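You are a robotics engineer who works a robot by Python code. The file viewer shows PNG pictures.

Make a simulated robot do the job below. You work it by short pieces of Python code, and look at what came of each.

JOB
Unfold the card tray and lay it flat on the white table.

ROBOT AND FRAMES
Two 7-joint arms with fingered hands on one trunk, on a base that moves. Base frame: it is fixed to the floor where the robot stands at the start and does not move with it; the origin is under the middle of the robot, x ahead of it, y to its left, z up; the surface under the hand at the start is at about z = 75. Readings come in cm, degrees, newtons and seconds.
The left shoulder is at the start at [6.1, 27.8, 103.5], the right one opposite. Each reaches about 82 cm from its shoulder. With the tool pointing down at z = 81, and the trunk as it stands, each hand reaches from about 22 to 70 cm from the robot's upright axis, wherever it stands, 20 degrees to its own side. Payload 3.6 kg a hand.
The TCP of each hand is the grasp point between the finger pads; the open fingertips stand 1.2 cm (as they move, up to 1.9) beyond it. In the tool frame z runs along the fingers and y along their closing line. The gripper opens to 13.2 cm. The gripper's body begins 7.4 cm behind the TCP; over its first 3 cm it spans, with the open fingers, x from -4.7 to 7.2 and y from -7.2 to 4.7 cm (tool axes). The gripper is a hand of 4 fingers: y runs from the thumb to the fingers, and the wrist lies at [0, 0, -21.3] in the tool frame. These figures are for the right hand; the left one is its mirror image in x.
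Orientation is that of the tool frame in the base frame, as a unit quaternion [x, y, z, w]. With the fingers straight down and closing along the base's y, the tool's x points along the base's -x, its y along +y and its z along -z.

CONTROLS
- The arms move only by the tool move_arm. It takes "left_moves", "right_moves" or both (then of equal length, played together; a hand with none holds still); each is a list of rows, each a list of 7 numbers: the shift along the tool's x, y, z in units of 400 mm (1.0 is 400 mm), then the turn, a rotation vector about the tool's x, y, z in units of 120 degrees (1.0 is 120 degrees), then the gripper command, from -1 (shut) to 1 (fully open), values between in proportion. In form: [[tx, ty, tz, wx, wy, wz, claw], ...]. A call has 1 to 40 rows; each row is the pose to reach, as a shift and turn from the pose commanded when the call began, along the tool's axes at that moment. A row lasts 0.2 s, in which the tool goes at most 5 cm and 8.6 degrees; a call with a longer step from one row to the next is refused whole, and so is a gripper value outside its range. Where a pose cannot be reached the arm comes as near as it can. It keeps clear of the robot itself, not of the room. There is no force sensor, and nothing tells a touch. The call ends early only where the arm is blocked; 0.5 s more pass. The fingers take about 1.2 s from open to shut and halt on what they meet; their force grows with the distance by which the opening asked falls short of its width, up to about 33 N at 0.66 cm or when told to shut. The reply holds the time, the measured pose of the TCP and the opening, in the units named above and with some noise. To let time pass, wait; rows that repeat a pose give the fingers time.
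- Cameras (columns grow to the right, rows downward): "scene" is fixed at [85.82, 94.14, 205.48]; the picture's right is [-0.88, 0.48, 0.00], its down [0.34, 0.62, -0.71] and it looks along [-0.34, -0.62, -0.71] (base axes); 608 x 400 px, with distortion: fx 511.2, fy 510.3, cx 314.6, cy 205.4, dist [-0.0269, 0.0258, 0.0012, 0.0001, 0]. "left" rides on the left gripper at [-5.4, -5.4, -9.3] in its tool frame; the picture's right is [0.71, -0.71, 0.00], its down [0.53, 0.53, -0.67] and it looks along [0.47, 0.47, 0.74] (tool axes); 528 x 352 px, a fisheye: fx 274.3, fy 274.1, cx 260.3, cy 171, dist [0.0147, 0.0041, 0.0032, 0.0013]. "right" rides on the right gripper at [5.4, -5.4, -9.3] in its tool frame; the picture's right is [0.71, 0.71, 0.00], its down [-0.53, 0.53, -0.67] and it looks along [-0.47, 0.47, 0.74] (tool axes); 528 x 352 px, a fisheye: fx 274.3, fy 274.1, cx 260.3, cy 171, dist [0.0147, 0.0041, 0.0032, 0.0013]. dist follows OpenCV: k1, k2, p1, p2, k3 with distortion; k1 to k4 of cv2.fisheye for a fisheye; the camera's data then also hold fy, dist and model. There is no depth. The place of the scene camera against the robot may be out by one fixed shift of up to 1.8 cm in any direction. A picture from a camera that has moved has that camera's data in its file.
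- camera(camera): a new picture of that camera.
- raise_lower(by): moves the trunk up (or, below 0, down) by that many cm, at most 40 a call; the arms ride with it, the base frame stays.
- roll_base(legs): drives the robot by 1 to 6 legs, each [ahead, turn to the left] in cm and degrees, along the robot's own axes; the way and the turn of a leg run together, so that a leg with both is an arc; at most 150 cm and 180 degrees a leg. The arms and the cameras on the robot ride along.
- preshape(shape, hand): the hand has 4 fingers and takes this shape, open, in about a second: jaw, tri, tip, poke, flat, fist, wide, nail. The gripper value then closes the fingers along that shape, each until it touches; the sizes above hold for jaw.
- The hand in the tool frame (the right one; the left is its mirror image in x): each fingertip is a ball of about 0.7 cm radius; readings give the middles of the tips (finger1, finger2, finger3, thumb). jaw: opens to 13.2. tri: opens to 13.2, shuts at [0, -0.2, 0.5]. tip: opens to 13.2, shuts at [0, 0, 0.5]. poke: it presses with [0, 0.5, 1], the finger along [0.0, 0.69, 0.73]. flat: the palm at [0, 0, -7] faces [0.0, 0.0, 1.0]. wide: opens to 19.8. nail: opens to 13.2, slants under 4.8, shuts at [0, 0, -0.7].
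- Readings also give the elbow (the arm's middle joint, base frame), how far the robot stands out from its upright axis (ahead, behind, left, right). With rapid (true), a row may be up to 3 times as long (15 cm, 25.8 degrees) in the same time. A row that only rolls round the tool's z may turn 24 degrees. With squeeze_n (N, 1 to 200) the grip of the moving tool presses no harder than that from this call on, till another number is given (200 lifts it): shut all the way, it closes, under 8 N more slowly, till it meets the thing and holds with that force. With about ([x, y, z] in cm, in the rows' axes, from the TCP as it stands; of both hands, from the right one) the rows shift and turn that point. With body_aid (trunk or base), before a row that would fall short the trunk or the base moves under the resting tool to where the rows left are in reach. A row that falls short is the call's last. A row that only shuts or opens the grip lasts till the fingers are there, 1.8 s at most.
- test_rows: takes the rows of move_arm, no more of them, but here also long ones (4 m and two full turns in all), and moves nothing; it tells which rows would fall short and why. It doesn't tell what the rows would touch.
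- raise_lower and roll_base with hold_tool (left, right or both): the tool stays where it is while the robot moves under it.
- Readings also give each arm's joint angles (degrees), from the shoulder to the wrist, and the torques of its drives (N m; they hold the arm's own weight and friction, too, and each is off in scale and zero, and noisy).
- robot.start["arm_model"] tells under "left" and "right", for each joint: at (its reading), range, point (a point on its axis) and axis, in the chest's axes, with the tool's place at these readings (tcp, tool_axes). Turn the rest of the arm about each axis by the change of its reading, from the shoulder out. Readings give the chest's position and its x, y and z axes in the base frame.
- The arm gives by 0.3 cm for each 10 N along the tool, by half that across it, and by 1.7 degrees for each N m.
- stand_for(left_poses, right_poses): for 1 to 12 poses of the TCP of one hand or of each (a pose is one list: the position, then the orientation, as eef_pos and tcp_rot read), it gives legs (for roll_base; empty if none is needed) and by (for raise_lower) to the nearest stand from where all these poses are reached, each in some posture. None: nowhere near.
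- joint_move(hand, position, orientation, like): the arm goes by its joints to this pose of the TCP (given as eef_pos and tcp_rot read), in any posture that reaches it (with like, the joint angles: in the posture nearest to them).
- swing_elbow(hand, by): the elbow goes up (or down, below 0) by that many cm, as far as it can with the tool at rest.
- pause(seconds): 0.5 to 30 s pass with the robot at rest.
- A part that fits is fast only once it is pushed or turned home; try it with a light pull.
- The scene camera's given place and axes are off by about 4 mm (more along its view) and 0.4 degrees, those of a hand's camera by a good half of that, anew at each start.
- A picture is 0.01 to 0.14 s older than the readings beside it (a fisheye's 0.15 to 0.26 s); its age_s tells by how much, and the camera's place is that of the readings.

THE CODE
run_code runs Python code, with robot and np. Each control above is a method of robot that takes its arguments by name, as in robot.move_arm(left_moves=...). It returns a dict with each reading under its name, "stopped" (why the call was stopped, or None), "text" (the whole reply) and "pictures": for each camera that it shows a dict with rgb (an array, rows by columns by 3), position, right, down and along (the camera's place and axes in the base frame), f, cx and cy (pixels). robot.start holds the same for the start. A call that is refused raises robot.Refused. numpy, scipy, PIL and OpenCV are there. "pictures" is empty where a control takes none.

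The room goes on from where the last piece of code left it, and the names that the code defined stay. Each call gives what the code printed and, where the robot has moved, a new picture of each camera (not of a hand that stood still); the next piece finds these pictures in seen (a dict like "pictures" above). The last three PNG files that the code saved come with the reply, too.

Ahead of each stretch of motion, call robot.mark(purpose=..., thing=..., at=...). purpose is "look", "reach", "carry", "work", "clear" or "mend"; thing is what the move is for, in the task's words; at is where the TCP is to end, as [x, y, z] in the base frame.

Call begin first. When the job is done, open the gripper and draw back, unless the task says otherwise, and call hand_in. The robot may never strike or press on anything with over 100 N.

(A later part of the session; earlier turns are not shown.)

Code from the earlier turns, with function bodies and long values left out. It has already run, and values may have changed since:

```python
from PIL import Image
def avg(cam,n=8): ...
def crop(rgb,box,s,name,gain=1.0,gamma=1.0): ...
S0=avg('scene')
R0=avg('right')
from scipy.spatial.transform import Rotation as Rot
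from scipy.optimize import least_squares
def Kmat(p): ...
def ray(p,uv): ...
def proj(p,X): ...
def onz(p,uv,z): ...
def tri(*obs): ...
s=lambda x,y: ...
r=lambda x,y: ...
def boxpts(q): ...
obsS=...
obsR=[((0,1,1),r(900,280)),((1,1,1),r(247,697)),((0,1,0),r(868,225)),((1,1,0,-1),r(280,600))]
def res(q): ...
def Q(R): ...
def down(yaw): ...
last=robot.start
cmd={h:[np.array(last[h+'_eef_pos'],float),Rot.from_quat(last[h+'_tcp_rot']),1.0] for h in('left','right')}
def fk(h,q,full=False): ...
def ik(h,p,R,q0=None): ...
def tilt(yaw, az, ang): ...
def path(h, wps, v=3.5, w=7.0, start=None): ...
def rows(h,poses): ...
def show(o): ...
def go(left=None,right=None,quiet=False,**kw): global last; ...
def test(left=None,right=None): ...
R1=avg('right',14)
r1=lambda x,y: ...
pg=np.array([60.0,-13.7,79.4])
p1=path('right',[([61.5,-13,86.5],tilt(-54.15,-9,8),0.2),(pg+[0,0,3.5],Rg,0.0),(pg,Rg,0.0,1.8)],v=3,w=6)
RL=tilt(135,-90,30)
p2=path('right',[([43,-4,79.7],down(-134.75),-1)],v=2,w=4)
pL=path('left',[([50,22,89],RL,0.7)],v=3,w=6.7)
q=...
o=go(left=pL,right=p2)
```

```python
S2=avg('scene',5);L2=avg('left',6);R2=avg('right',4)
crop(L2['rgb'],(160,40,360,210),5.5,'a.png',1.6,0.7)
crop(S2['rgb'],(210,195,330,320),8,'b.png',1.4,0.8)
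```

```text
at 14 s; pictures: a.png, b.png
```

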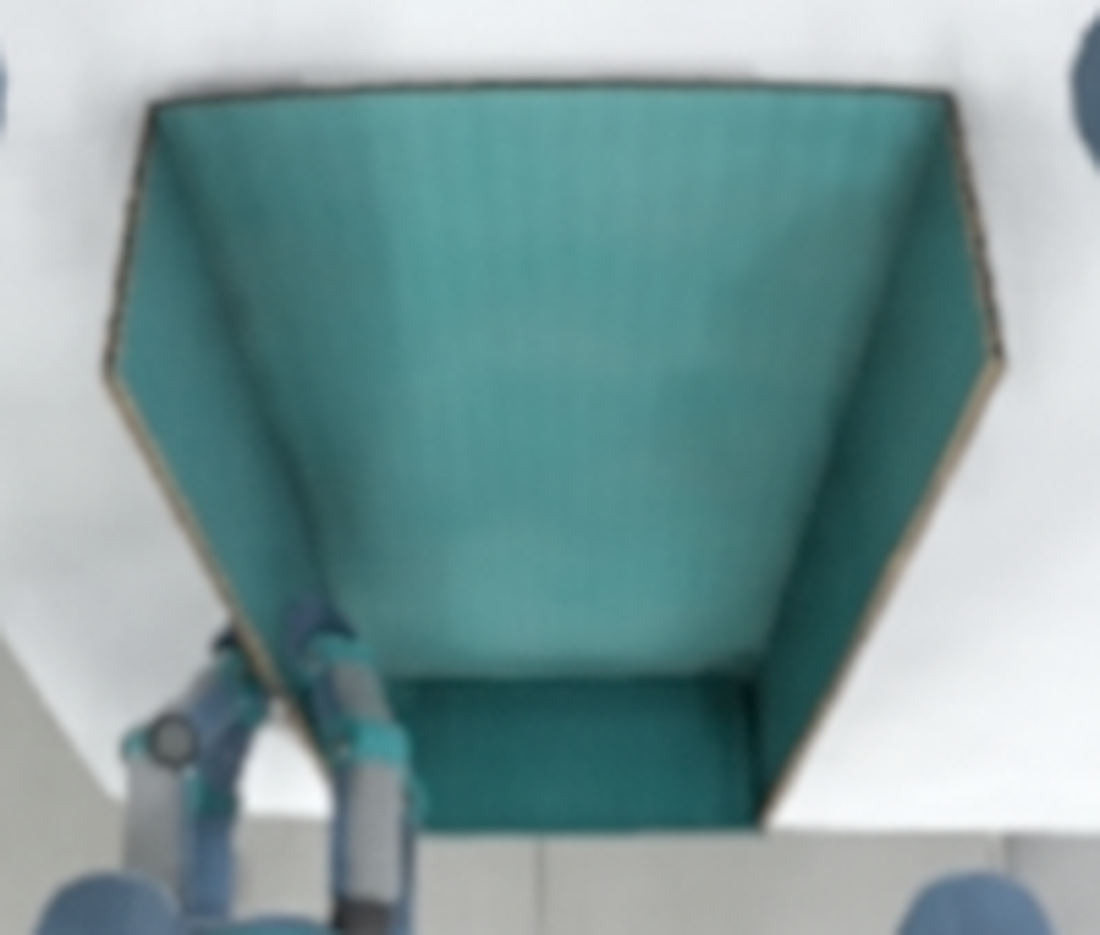

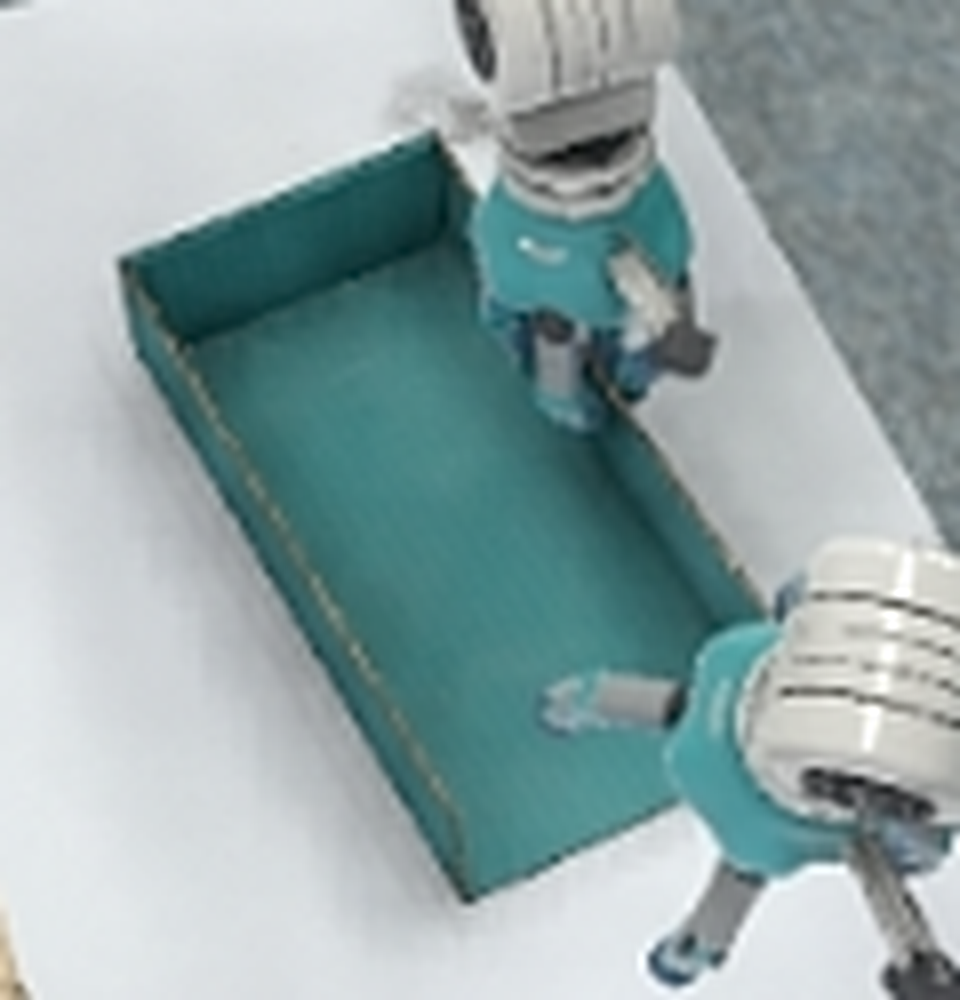

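```python
l2=lambda x,y:(160+x/5.5-0.5,40+y/5.5-0.5)
s2=lambda x,y:(210+x/8-0.5,195+y/8-0.5)
obsR1=[((1,-1,1),r1(268,495)),((1,1,1),r1(975,501))]
obsL2=[((0,-1,0),l2(148,97)),((0,1,0),l2(952,88)),((0,-1,1),l2(103,372)),((0,1,1),l2(1004,362)),((1,1,1),l2(768,832))]
obsS2=[((1,1,1),s2(118,260)),((1,-1,1),s2(436,128)),((1,1,0),s2(134,352)),((0,1,0),s2(467,905))]
def res(q):
    B=boxpts(q);B2=boxpts(np.r_[q[10:13],q[3:7]]);e=[]
    for c,uv in obsS:e+=list(proj(S0,B(*c)+q[7:10])[0]-uv)
    for c,uv in obsR[:3]:e+=list((proj(R0,B(*c))[0]-uv)*.7)
    for c,uv in obsR1:e+=list((proj(R1,B(*c))[0]-uv)*.5)
    for c,uv in obsL2:e+=list((proj(L2,B2(*c))[0]-uv)*.5)
    for c,uv in obsS2:e+=list(proj(S2,B2(*c)+q[7:10])[0]-uv)
    e+=list(q[7:10]*0.5)
    return e
f=least_squares(res,[75,-10,-0.15,31,14.5,6,75,0,0,0,50,-18,-1.57]);print(f.x,np.degrees(f.x[[2,12]]),np.array(f.fun))
fitq=f.x.copy()
for S in(S0,S2):S['position']=S['position']-fitq[7:10]
```

```text
[ 75.39  -9.05  -0.16  31.5   14.52   5.91  75.01  -0.35  -1.48   0.32  50.45 -18.48  -1.55] [ -8.97 -89.03] [ 0.43  0.06 -0.51 -0.11  0.34 -0.34  0.19 -0.1   0.01  0.31 -0.47  0.08  0.41 -0.76 -0.19 -0.14 -0.16  0.71 -0.22 -0.25  0.85 -0.44 -0.38 -0.55 -0.24  0.11
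  0.32  0.12 -0.44  0.21 -0.07  0.39  0.16  0.3   0.01 -0.04  0.06  0.84  0.2   0.27 -0.54 -0.04 -0.17 -0.74  0.16]
at 14 s; pictures: none, as the robot has not moved
```

```python
robot.mark(purpose='reach',thing='rolled end wall (right hand) and floor (left hand) of the card tray',at=[50.3,-17.9,80])
RE=down(-44)
pR=path('right',[(None,None,-0.4),([43,-4.5,82.5],None,-0.3),([44,-7,84.5],down(-120),-0.2),([50.3,-17.9,83.5],RE,-0.2),([50.3,-17.9,80.2],RE,-0.2,1.7)],v=3,w=7.5)
RL=tilt(136,-89,30)
pL=[tuple(cmd['left'])]*6+path('left',[([50,6,83],RL,0.7,2.0),([50,0.5,80],RL,0.7,1.6),([50,0.5,78.9],RL,0.7,0.6)])
print(len(pR),len(pL))
o=go(left=pL,right=pR);print(o['left_fingertips'],o['left_joint torques'])
```

```text
17 21
t 19.8 stopped None
  left [49.78  0.25 79.22] err [-0.22 -0.25  0.32] rot [ 0.02  0.25 -0.07] gap 11.21 q [ 85.  38. -78.  89. -80.  55. 109.]
  right [ 50.37 -17.71  80.29] err [0.07 0.19 0.09] rot [ 0.    0.   -0.41] gap 5.31 q [ 78.  47. -64.  94.  84. -93.  16.]
[[-6.27, 0.0, 0.43], [0.01, 6.33, 0.54], [6.24, 0.02, 0.46], [-0.07, -6.27, 0.48]] [11.44, 4.86, 8.0, 1.35, 0.17, -0.39, -0.06]
at 20 s; pictures: scene, right, left
```

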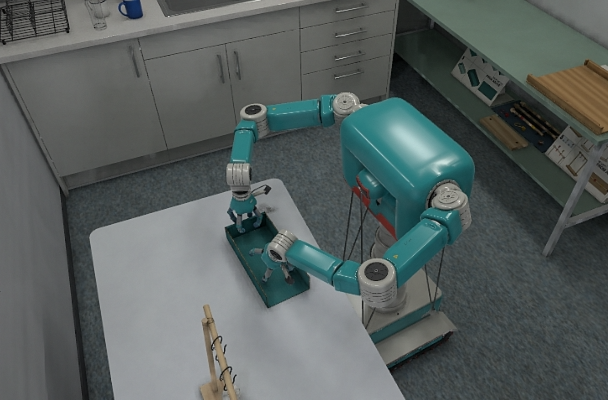

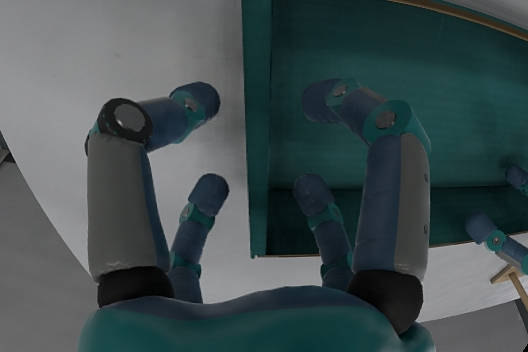

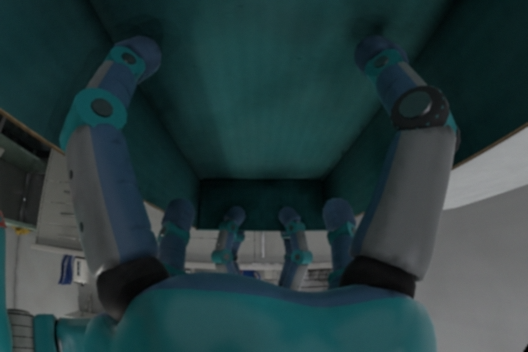

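```python
robot.mark(purpose='work',thing='hold the floor of the card tray down',at=[50,0.5,78.2])
o=go(left=path('left',[([50,0.5,78.15],RL,0.7,0.3)]));print(o['left_fingertips'],o['left_joint torques'])
R3=avg('right',8)
crop(R3['rgb'],(200,150,340,280),8,'a.png',1.8,0.65)
crop(R3['rgb'],(200,0,380,150),6,'b.png',1.8,0.65)
```

```text
t 20.6 stopped None
  left [49.91  0.44 78.8 ] err [-0.09 -0.06  0.65] rot [-0.03  0.17  0.06] gap 11.2 q [ 85.  38. -78.  88. -80.  54. 109.]
  right [ 50.16 -17.71  80.27] err [-0.14  0.19  0.07] rot [ 0.    0.   -0.41] gap 5.31 q [ 78.  47. -64.  94.  84. -93.  16.]
[[-6.27, 0.0, 0.43], [0.01, 6.33, 0.54], [6.24, 0.02, 0.46], [-0.07, -6.27, 0.48]] [9.22, 2.88, 3.19, 0.77, -0.01, -0.17, -0.12]
at 21 s; pictures: scene, left, a.png, b.png
```

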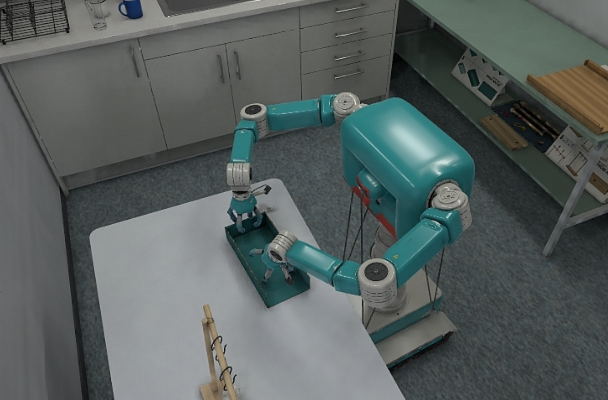

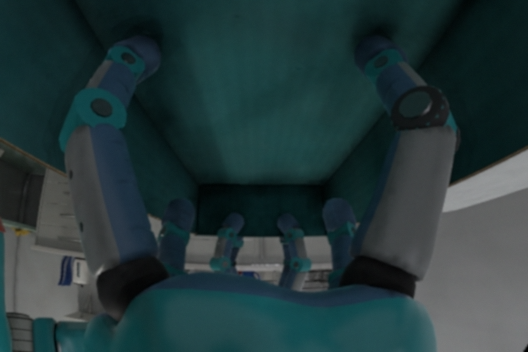

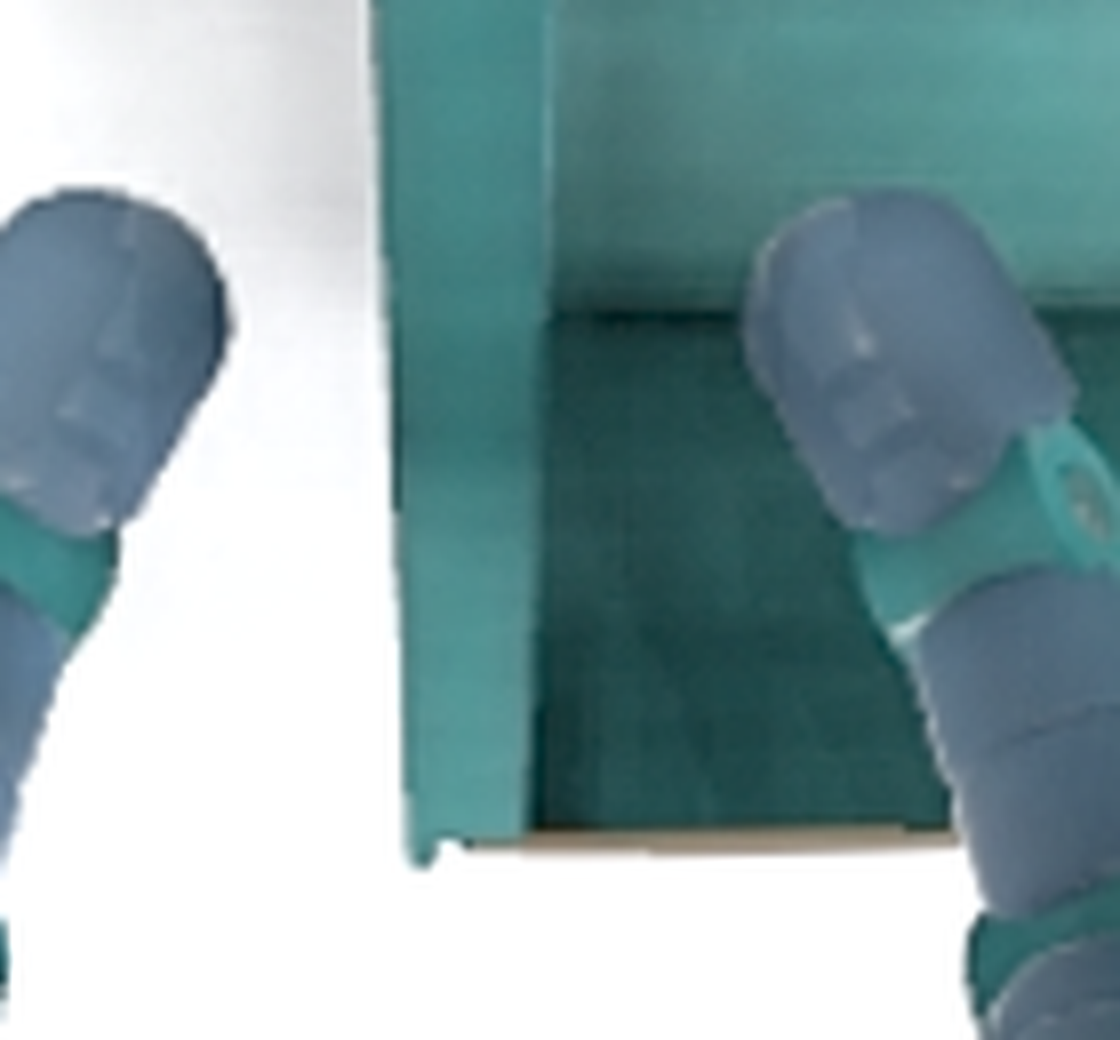

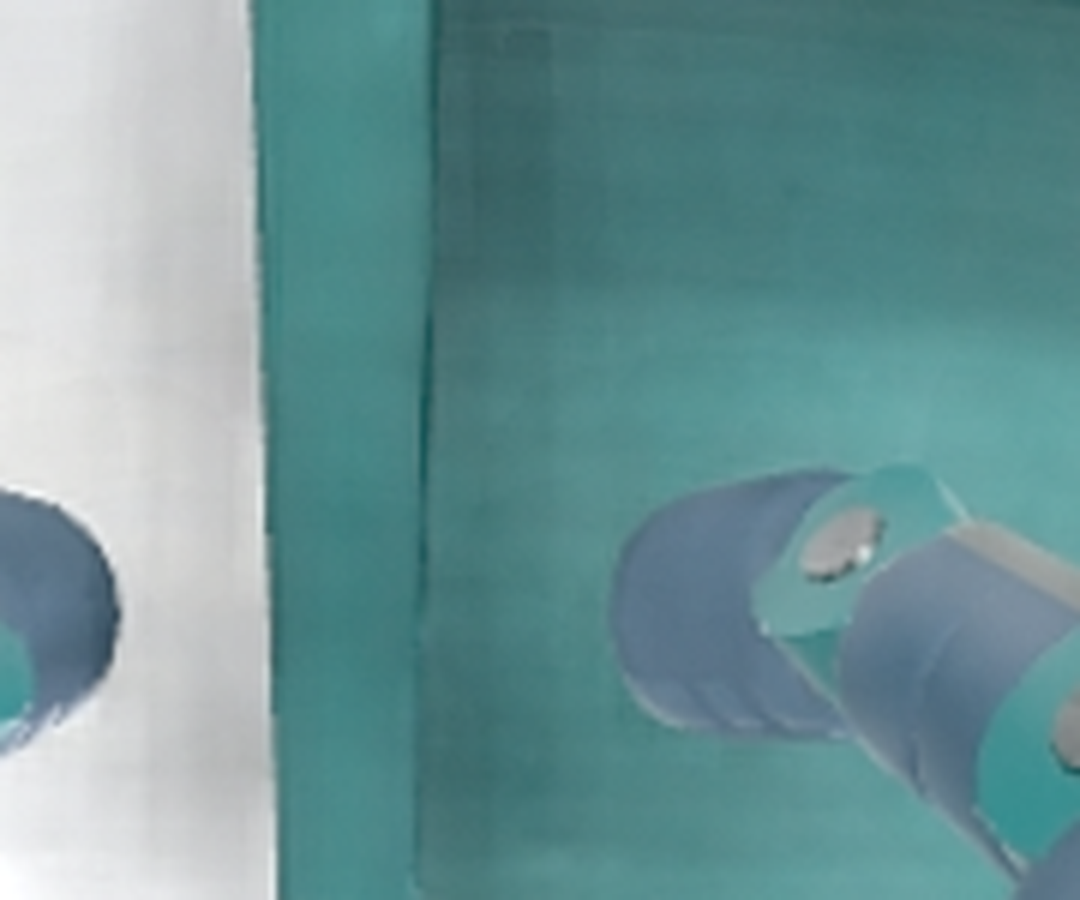

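```python
o=go(right=path('right',[(None,None,-1)]),squeeze_n=8);print(o['right_fingertips'])
La=avg('left',6);Ra=avg('right',3)
def about(pose,piv,axis,ang,sh=(0,0,0)):
    Rr=Rot.from_rotvec(np.array(axis,float)*np.radians(ang));piv=np.array(piv,float)
    return (piv+Rr.apply(pose[0]-piv)+np.array(sh),Rr*pose[1],pose[2])
ex=np.array([np.cos(np.radians(1)),np.sin(np.radians(1)),0]);ey=np.array([-ex[1],ex[0],0]);ez=np.array([0,0,1.])
pinch0=tuple(cmd['right']);piv=np.array([50.3,-18.35,79.7])
robot.mark(purpose='work',thing='inner flap of the card tray, out of its slots',at=list(about(pinch0,piv,ex,20,(0,0,.15))[0]))
o=go(right=[about(pinch0,piv,ex,a,(0,0,.15*a/20)) for a in np.linspace(2.5,20,8)]);print(o['right_fingertips'],o['right_joint torques'])
Lb=avg('left',6);Rb=avg('right',4)
def side(ims,box,s,name,gain=1.8,gamma=0.65,vert=False):
    L=[]
    for im in ims:
        crop(im['rgb'],box,s,'tmp_.jpg',gain,gamma);L.append(np.array(Image.open('tmp_.jpg')))
    Image.fromarray(np.concatenate(L,0 if vert else 1)).save(name)
side([La,Lb],(180,165,350,260),6,'a.png',2.5,0.6,True)
side([Ra,Rb],(190,0,340,300),3.5,'b.png')
```

```text
t 22.7 stopped None
  left [49.91  0.42 78.76] err [-0.09 -0.08  0.61] rot [ 0.23  0.17 -0.04] gap 11.23 q [ 85.  38. -78.  88. -81.  54. 109.]
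  right [ 50.17 -17.71  80.23] err [-0.13  0.19  0.03] rot [ 0.    0.   -0.41] gap 1.57 q [ 78.  47. -64.  94.  84. -93.  16.]
[[1.13, -0.03, 0.68], [-0.06, 1.15, 0.42], [-1.48, 0.02, 0.51], [-0.07, -1.56, 0.49]]
t 24.8 stopped None
  left [49.93  0.45 78.81] err [-0.07 -0.05  0.66] rot [0.35 0.16 0.11] gap 11.29 q [ 85.  38. -78.  89. -80.  55. 109.]
  right [ 50.31 -18.1   80.43] err [ 0.01 -0.   -0.04] rot [-0.77 -0.26 -0.9 ] gap 1.59 q [ 69.  55. -56.  97.  92. -80.   8.]
[[1.27, 0.02, 0.6], [-0.04, 1.27, 0.56], [-1.56, -0.05, 0.5], [-0.03, -1.27, 0.35]] [14.72, 3.73, 7.55, 1.39, 0.85, 0.73, -0.28]
at 25 s; pictures: scene, right, a.png, b.png
```

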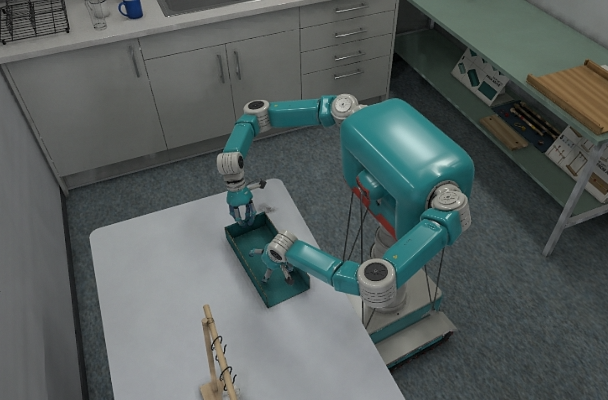

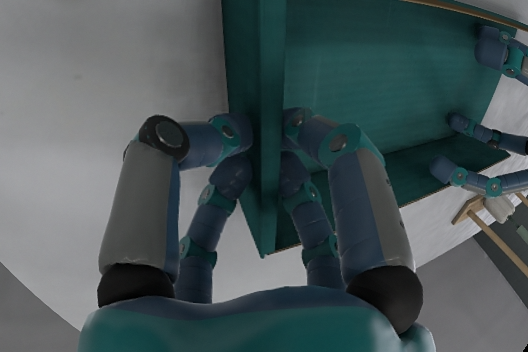

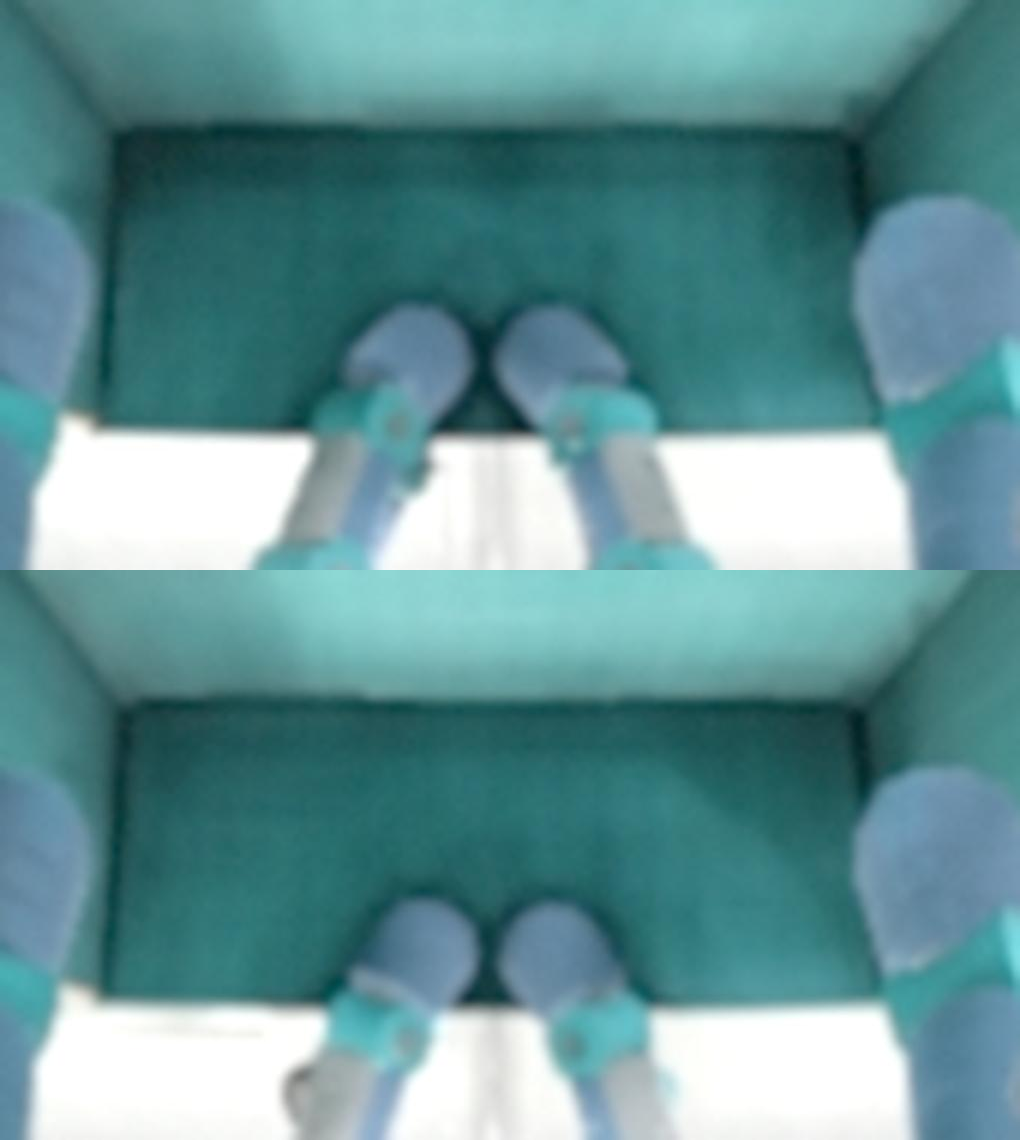

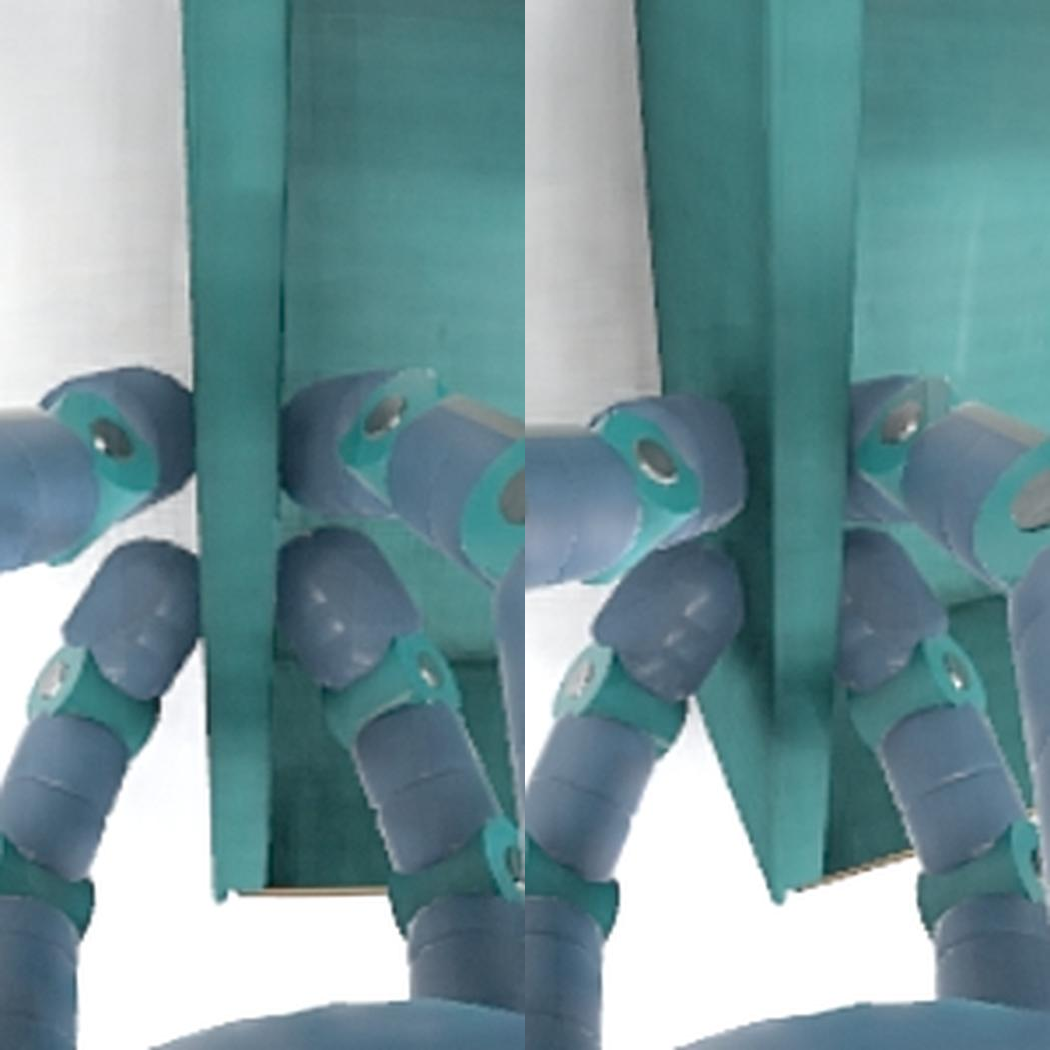

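```python
def tips(h,o=None):
    o=o or last
    return np.array(o[h+'_eef_pos'])+Rot.from_quat(o[h+'_tcp_rot']).apply(o[h+'_fingertips'])
print(tips('right'));print(tips('left'))
f3=lambda x,y:(190+x/3.5-.5,y/3.5-.5)
for a,b in [((220,900),(780-525,903)),((268,886),(823-525,872))]:
    print(tri((Ra,f3(*a)),(Rb,f3(*b))),onz(Ra,f3(*a),80.9),onz(Rb,f3(*b),80.9))
for uv in [(183,20),(291,20),(198,500),(279,540)]:print(onz(Ra,f3(*uv),80.9))
for uv in [(770,20),(862,20),(775,500),(843,500)]:print(onz(Rb,f3(uv[0]-525,uv[1]),80.9))
for uv in [(640,20),(660,380),(700,700)]:print(onz(Rb,f3(uv[0]-525,uv[1]),75.0))
def jac(h,q):
    P0,R0_=fk(h,q);J=[]
    for i in range(7):
        d=np.array(q,float);d[i]+=0.01;P1,R1_=fk(h,d)
        J.append(np.r_[(P1-P0)/100,Rot.from_matrix(R1_@R0_.T).as_rotvec()]/np.radians(0.01))
    return np.array(J).T
def tq(h,n=6):
    return np.mean([robot.camera(camera='scene')[h+'_joint torques'] for i in range(n)],0)
print(robot.camera(camera='scene').keys())
```

```text
[[ 49.43 -17.04  80.16]
 [ 51.24 -17.09  80.19]
 [ 51.38 -19.01  79.59]
 [ 49.44 -18.85  79.79]]
[[45.42  4.   76.26]
 [45.55 -3.8  80.57]
 [54.41 -3.54 80.59]
 [54.23  4.19 76.16]]
(array([ 57.46, -18.29,  81.22]), [0.16, 0.16]) [ 57.7  -18.27  80.9 ] [ 58.38 -18.15  80.9 ]
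(array([ 57.11, -17.46,  81.1 ]), [0.12, 0.12]) [ 57.2  -17.43  80.9 ] [ 57.71 -17.34  80.9 ]
[ 43.82 -18.48  80.9 ]
[ 43.81 -17.55  80.9 ]
[ 49.01 -18.43  80.9 ]
[ 49.57 -17.5   80.9 ]
[ 43.9  -18.41  80.9 ]
[ 43.92 -17.53  80.9 ]
[ 49.21 -18.32  80.9 ]
[ 49.41 -17.47  80.9 ]
[ 44.63 -18.33  75.  ]
[ 50.73 -18.33  75.  ]
[ 59.01 -17.99  75.  ]
dict_keys(['stopped', 'text', 'taken', 'pictures'])
at 25 s; pictures: none, as the robot has not moved
```

```python
def rtip(g):return 0.7+(g+1)/2*6.6
def hook(pt,R,g,loc=None):
    r_=rtip(g);loc=np.array([r_/2,r_/2,0.5]) if loc is None else np.array(loc)
    return (np.array(pt,float)-R.apply(loc),R,g)
Rh=cmd['right'][1]
robot.mark(purpose='work',thing='end wall of the card tray, levered outward',at=list(hook([50.3,-17.4,80.9],Rh,-0.2)[0]))
o=go(right=path('right',[(None,None,-0.2)]),squeeze_n=200,quiet=True)
o=go(right=path('right',[hook([50.3,-16.45,80.9],Rh,-0.2)+(0.6,)]));print(tips('right'),o['right_joint torques'],o['left_joint torques'])
t0=np.array(o['right_joint torques'])
Lc=avg('left',4);Rc=avg('right',3)
def force(h,t0,o=None):
    o=o or last
    J=jac(h,o[h+'_joint angles']);d=np.array(o[h+'_joint torques'])-t0
    return np.linalg.lstsq(J[:3].T,d,rcond=None)[0]
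o=go(right=path('right',[hook([50.3,-17.2,80.9],Rh,-0.2)+(0.2,)]));print(tips('right'),o['right_fingertips'],'F',force('right',t0))
Ld=avg('left',4);Rd=avg('right',3)
side([Lc,Ld],(180,165,350,260),6,'a.png',2.5,0.6,True)
side([Rc,Rd],(220,0,370,300),3.5,'b.png')
```

```text
t 26.9 stopped None
  left [49.92  0.44 78.77] err [-0.08 -0.06  0.62] rot [ 0.27  0.27 -0.07] gap 11.3 q [ 85.  38. -78.  88. -80.  55. 109.]
  right [ 50.43 -18.6   80.7 ] err [0.09 0.24 0.14] rot [-0.02 -0.03 -0.39] gap 5.24 q [ 69.  55. -55.  96.  94. -80.   6.]
[[ 48.06 -16.26  81.07]
 [ 52.8  -16.22  80.99]
 [ 52.77 -20.59  79.42]
 [ 48.14 -20.64  79.53]] [14.1, 4.27, 5.6, 0.31, 0.11, 0.24, -0.02] [9.07, 3.47, 4.04, 1.03, -0.01, -0.16, -0.04]
t 28.2 stopped None
  left [49.92  0.46 78.78] err [-0.08 -0.04  0.63] rot [ 0.25 -0.08  0.02] gap 11.28 q [ 86.  38. -78.  89. -81.  55. 110.]
  right [ 50.29 -19.32  80.6 ] err [-0.05  0.27  0.04] rot [-0.06 -0.15 -0.3 ] gap 5.3 q [ 68.  56. -55.  96.  94. -80.   5.]
[[ 47.83 -16.93  80.96]
 [ 52.65 -16.77  80.83]
 [ 52.64 -21.31  79.33]
 [ 48.01 -21.37  79.42]] [[3.41, -0.02, 0.48], [0.04, 3.42, 0.65], [-3.29, -0.01, 0.51], [0.01, -3.26, 0.41]] F [-2.11 -3.8   0.3 ]
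at 28 s; pictures: scene, right, a.png, b.png
```

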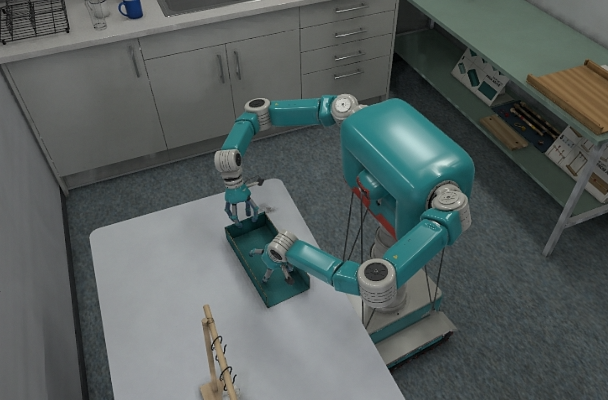

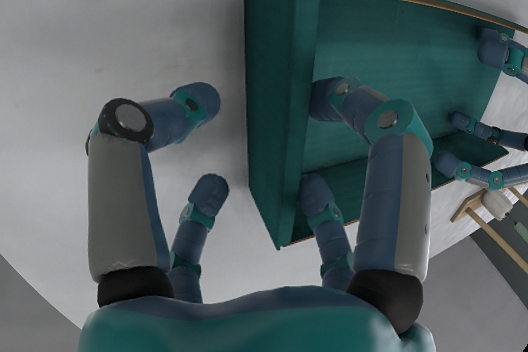

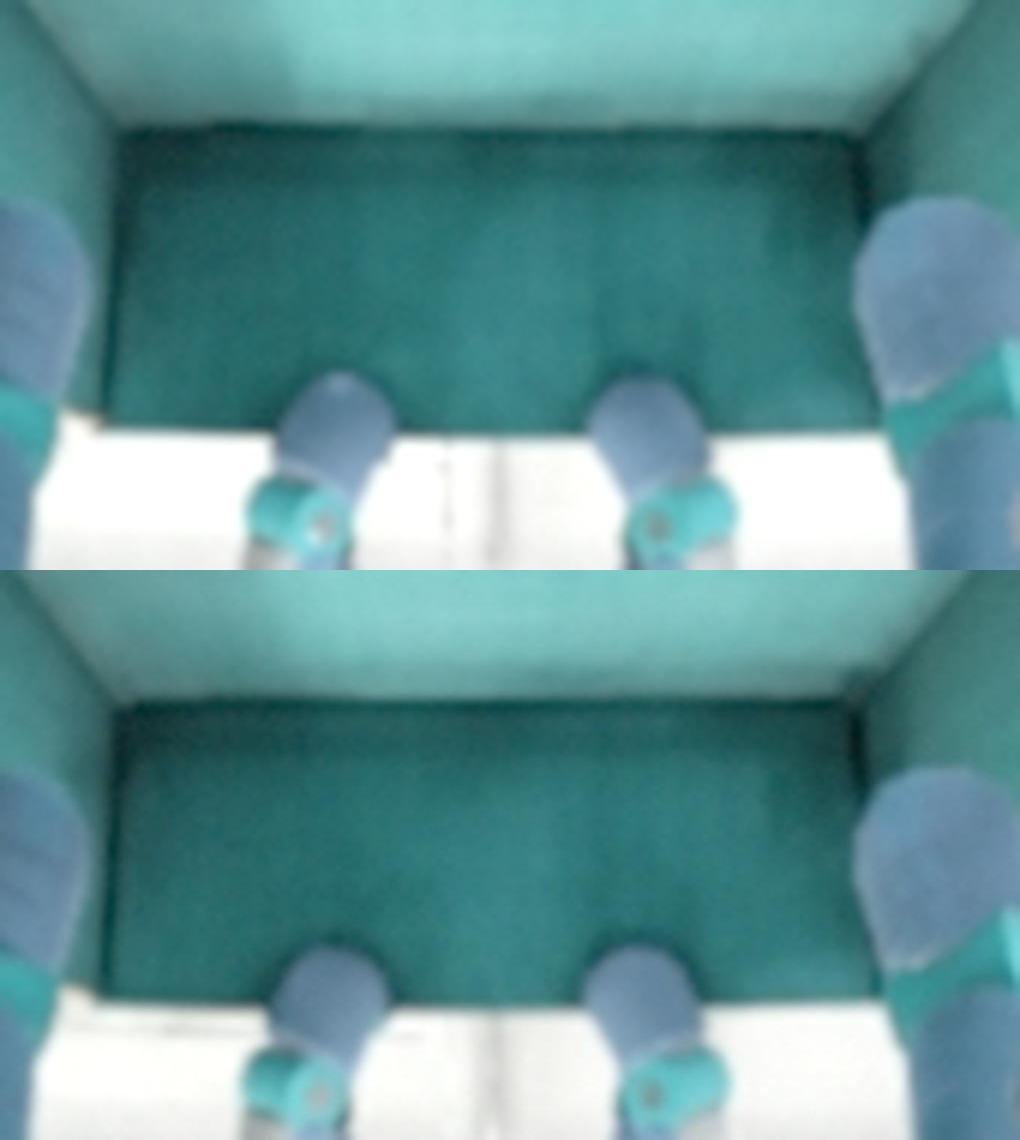

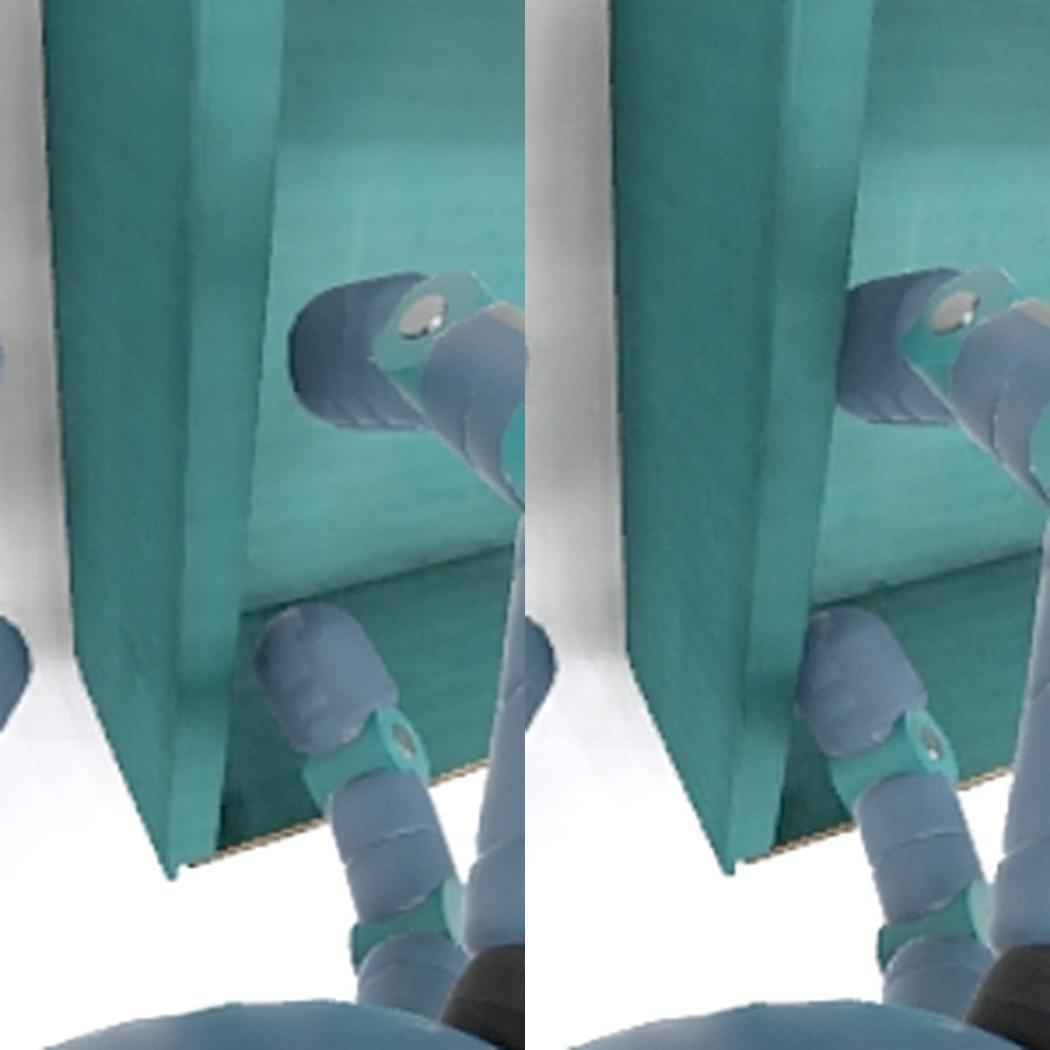

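```python
o=go(right=path('right',[hook([50.3,-17.7,80.95],Rh,-0.2)+(0.17,)]));print(tips('right'),o['right_fingertips'],'F',force('right',t0))
Le=avg('left',4);Re=avg('right',3)
side([Ld,Le],(180,165,350,260),6,'a.png',2.5,0.6,True)
side([Rd,Re],(220,0,370,300),3.5,'b.png')
```

```text
t 29.3 stopped None
  left [49.82  0.18 78.85] err [-0.18 -0.32  0.7 ] rot [ 0.13 -0.01  0.11] gap 11.18 q [ 85.  38. -78.  89. -81.  54. 110.]
  right [ 50.36 -19.67  80.62] err [0.02 0.42 0.01] rot [-0.02 -0.05 -0.28] gap 5.33 q [ 68.  57. -54.  96.  94. -80.   5.]
[[ 47.9  -17.28  80.99]
 [ 52.75 -17.21  80.94]
 [ 52.71 -21.66  79.35]
 [ 48.07 -21.72  79.45]] [[3.41, -0.02, 0.48], [-0.02, 3.4, 0.53], [-3.29, -0.01, 0.51], [0.01, -3.26, 0.41]] F [-2.36 -6.19  0.88]
at 29 s; pictures: scene, right, a.png, b.png
```

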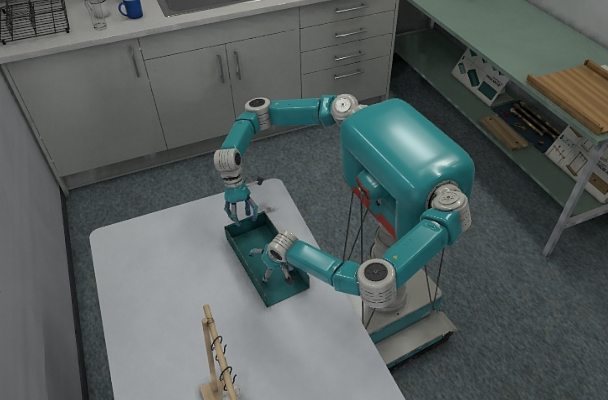

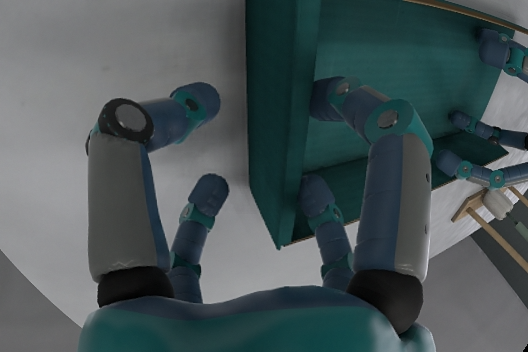

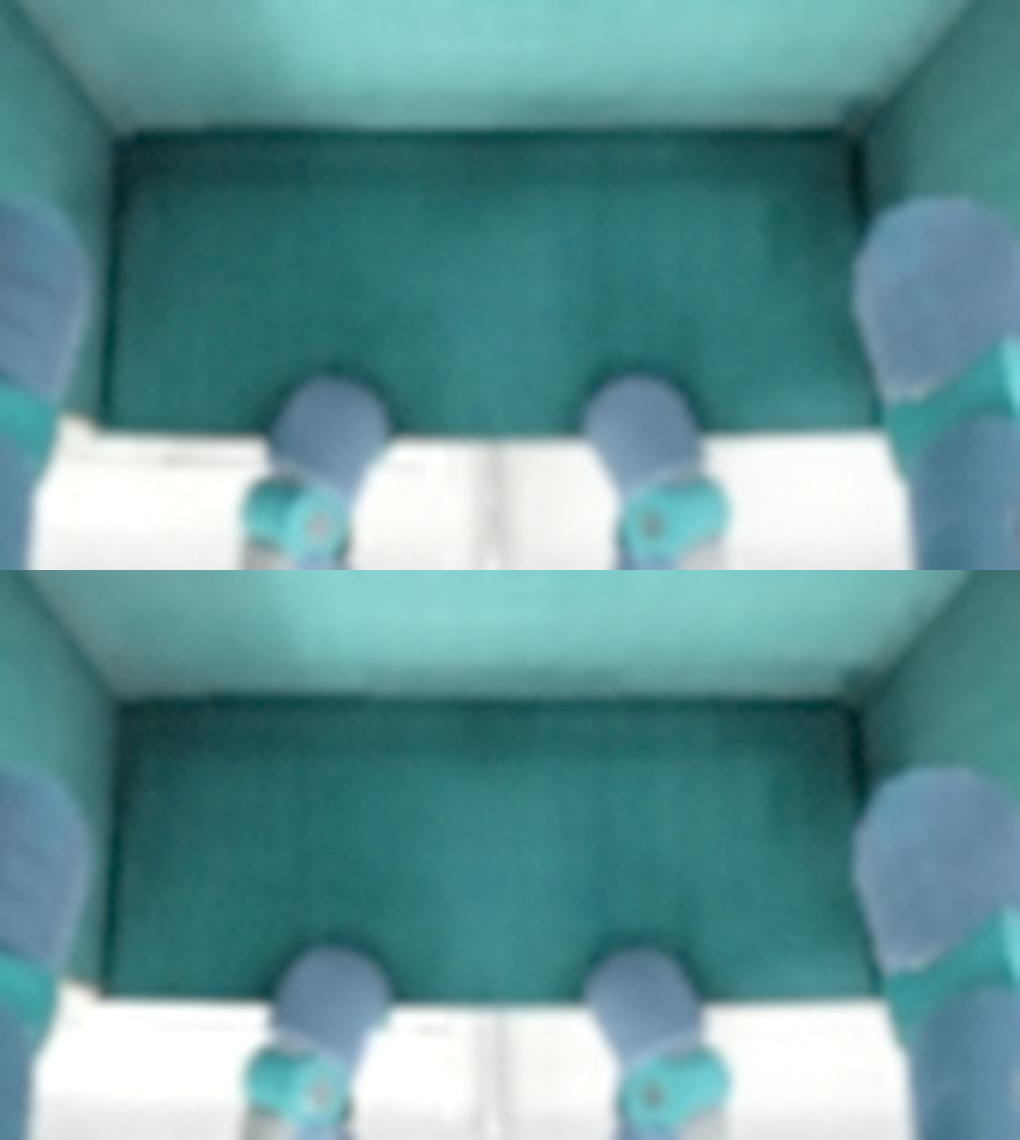

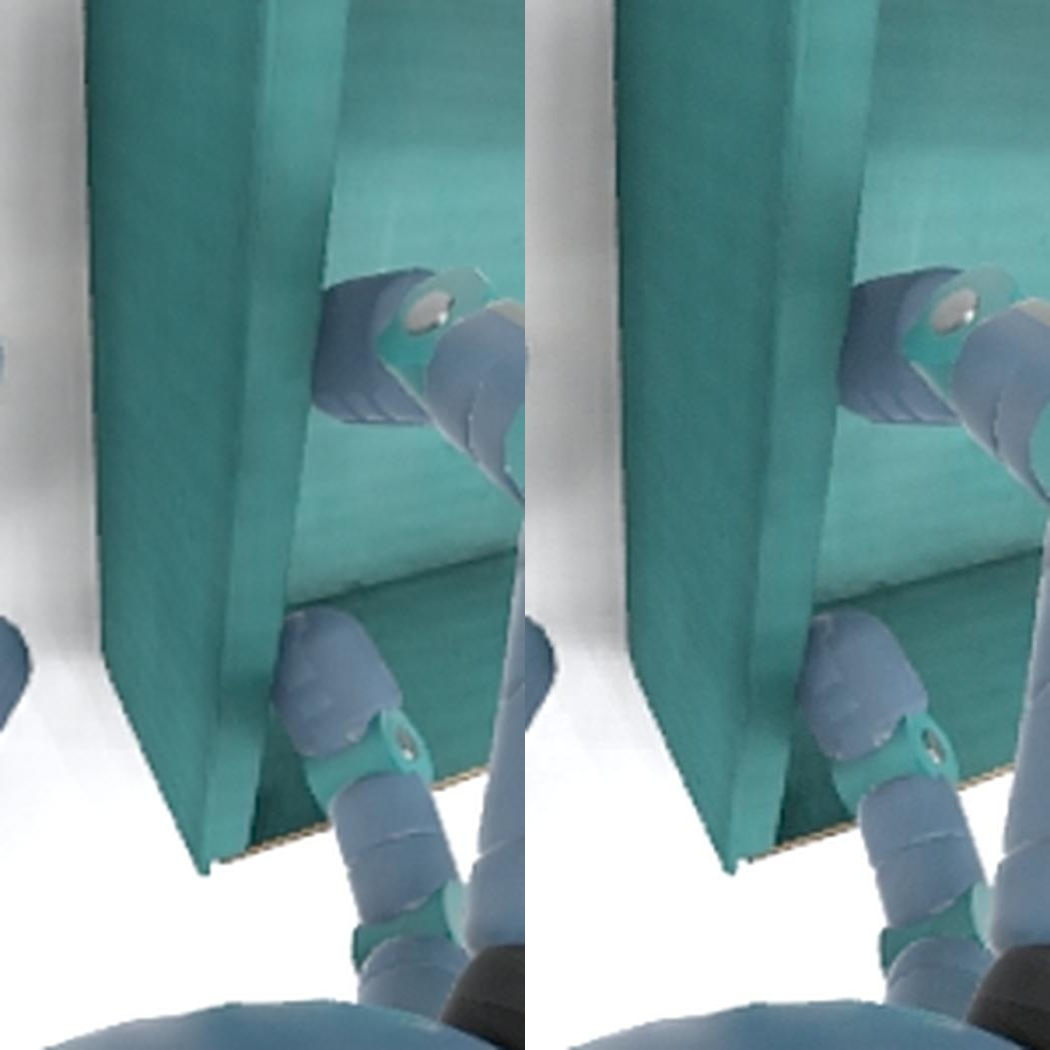

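```python
tl0=np.array([11.44, 4.86, 8.0, 1.35, 0.17, -0.39, -0.06])
print('FL',force('left',tl0))
o=go(left=path('left',[([50,0.7,77.4],RL,0.7,0.3)]));print('FL',force('left',tl0),o['left_fingertips'],'FR',force('right',t0))
o=go(right=path('right',[hook([50.3,-18.1,80.95],Rh,-0.2)+(0.15,)]));print(tips('right')[:2],o['right_fingertips'],'FR',force('right',t0),'FL',force('left',tl0))
Lf=avg('left',4);Rf=avg('right',3)
side([Le,Lf],(180,165,350,260),6,'a.png',2.5,0.6,True)
side([Re,Rf],(220,0,370,300),3.5,'b.png')
```

```text
FL [ 0.9   2.86 -7.26]
t 30.4 stopped None
  left [49.94  0.24 78.91] err [-0.06 -0.46  1.51] rot [-0.02 -0.04  0.23] gap 11.19 q [ 85.  38. -78.  89. -81.  54. 109.]
  right [ 50.32 -19.68  80.65] err [-0.02  0.41  0.04] rot [-0.02 -0.05 -0.28] gap 5.26 q [ 68.  57. -54.  96.  94. -80.   5.]
FL [  2.16   6.15 -19.54] [[-6.26, 0.02, 0.54], [0.01, 6.33, 0.54], [6.24, 0.02, 0.46], [0.05, -6.26, 0.46]] FR [-1.84 -5.78  0.24]
t 31.5 stopped None
  left [49.93  0.26 78.93] err [-0.07 -0.44  1.53] rot [0.13 0.27 0.19] gap 11.24 q [ 85.  38. -78.  88. -80.  55. 109.]
  right [ 50.29 -19.76  80.7 ] err [-0.05  0.73  0.09] rot [ 0.31 -0.19 -0.2 ] gap 5.3 q [ 68.  57. -54.  96.  94. -80.   4.]
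[[ 47.86 -17.3   80.99]
 [ 52.67 -17.29  81.12]] [[3.42, 0.03, 0.58], [0.01, 3.43, 0.46], [-3.29, -0.01, 0.51], [0.01, -3.26, 0.41]] FR [ -2.58 -11.54   0.46] FL [  2.24   4.55 -21.32]
at 31 s; pictures: scene, a.png, b.png
```

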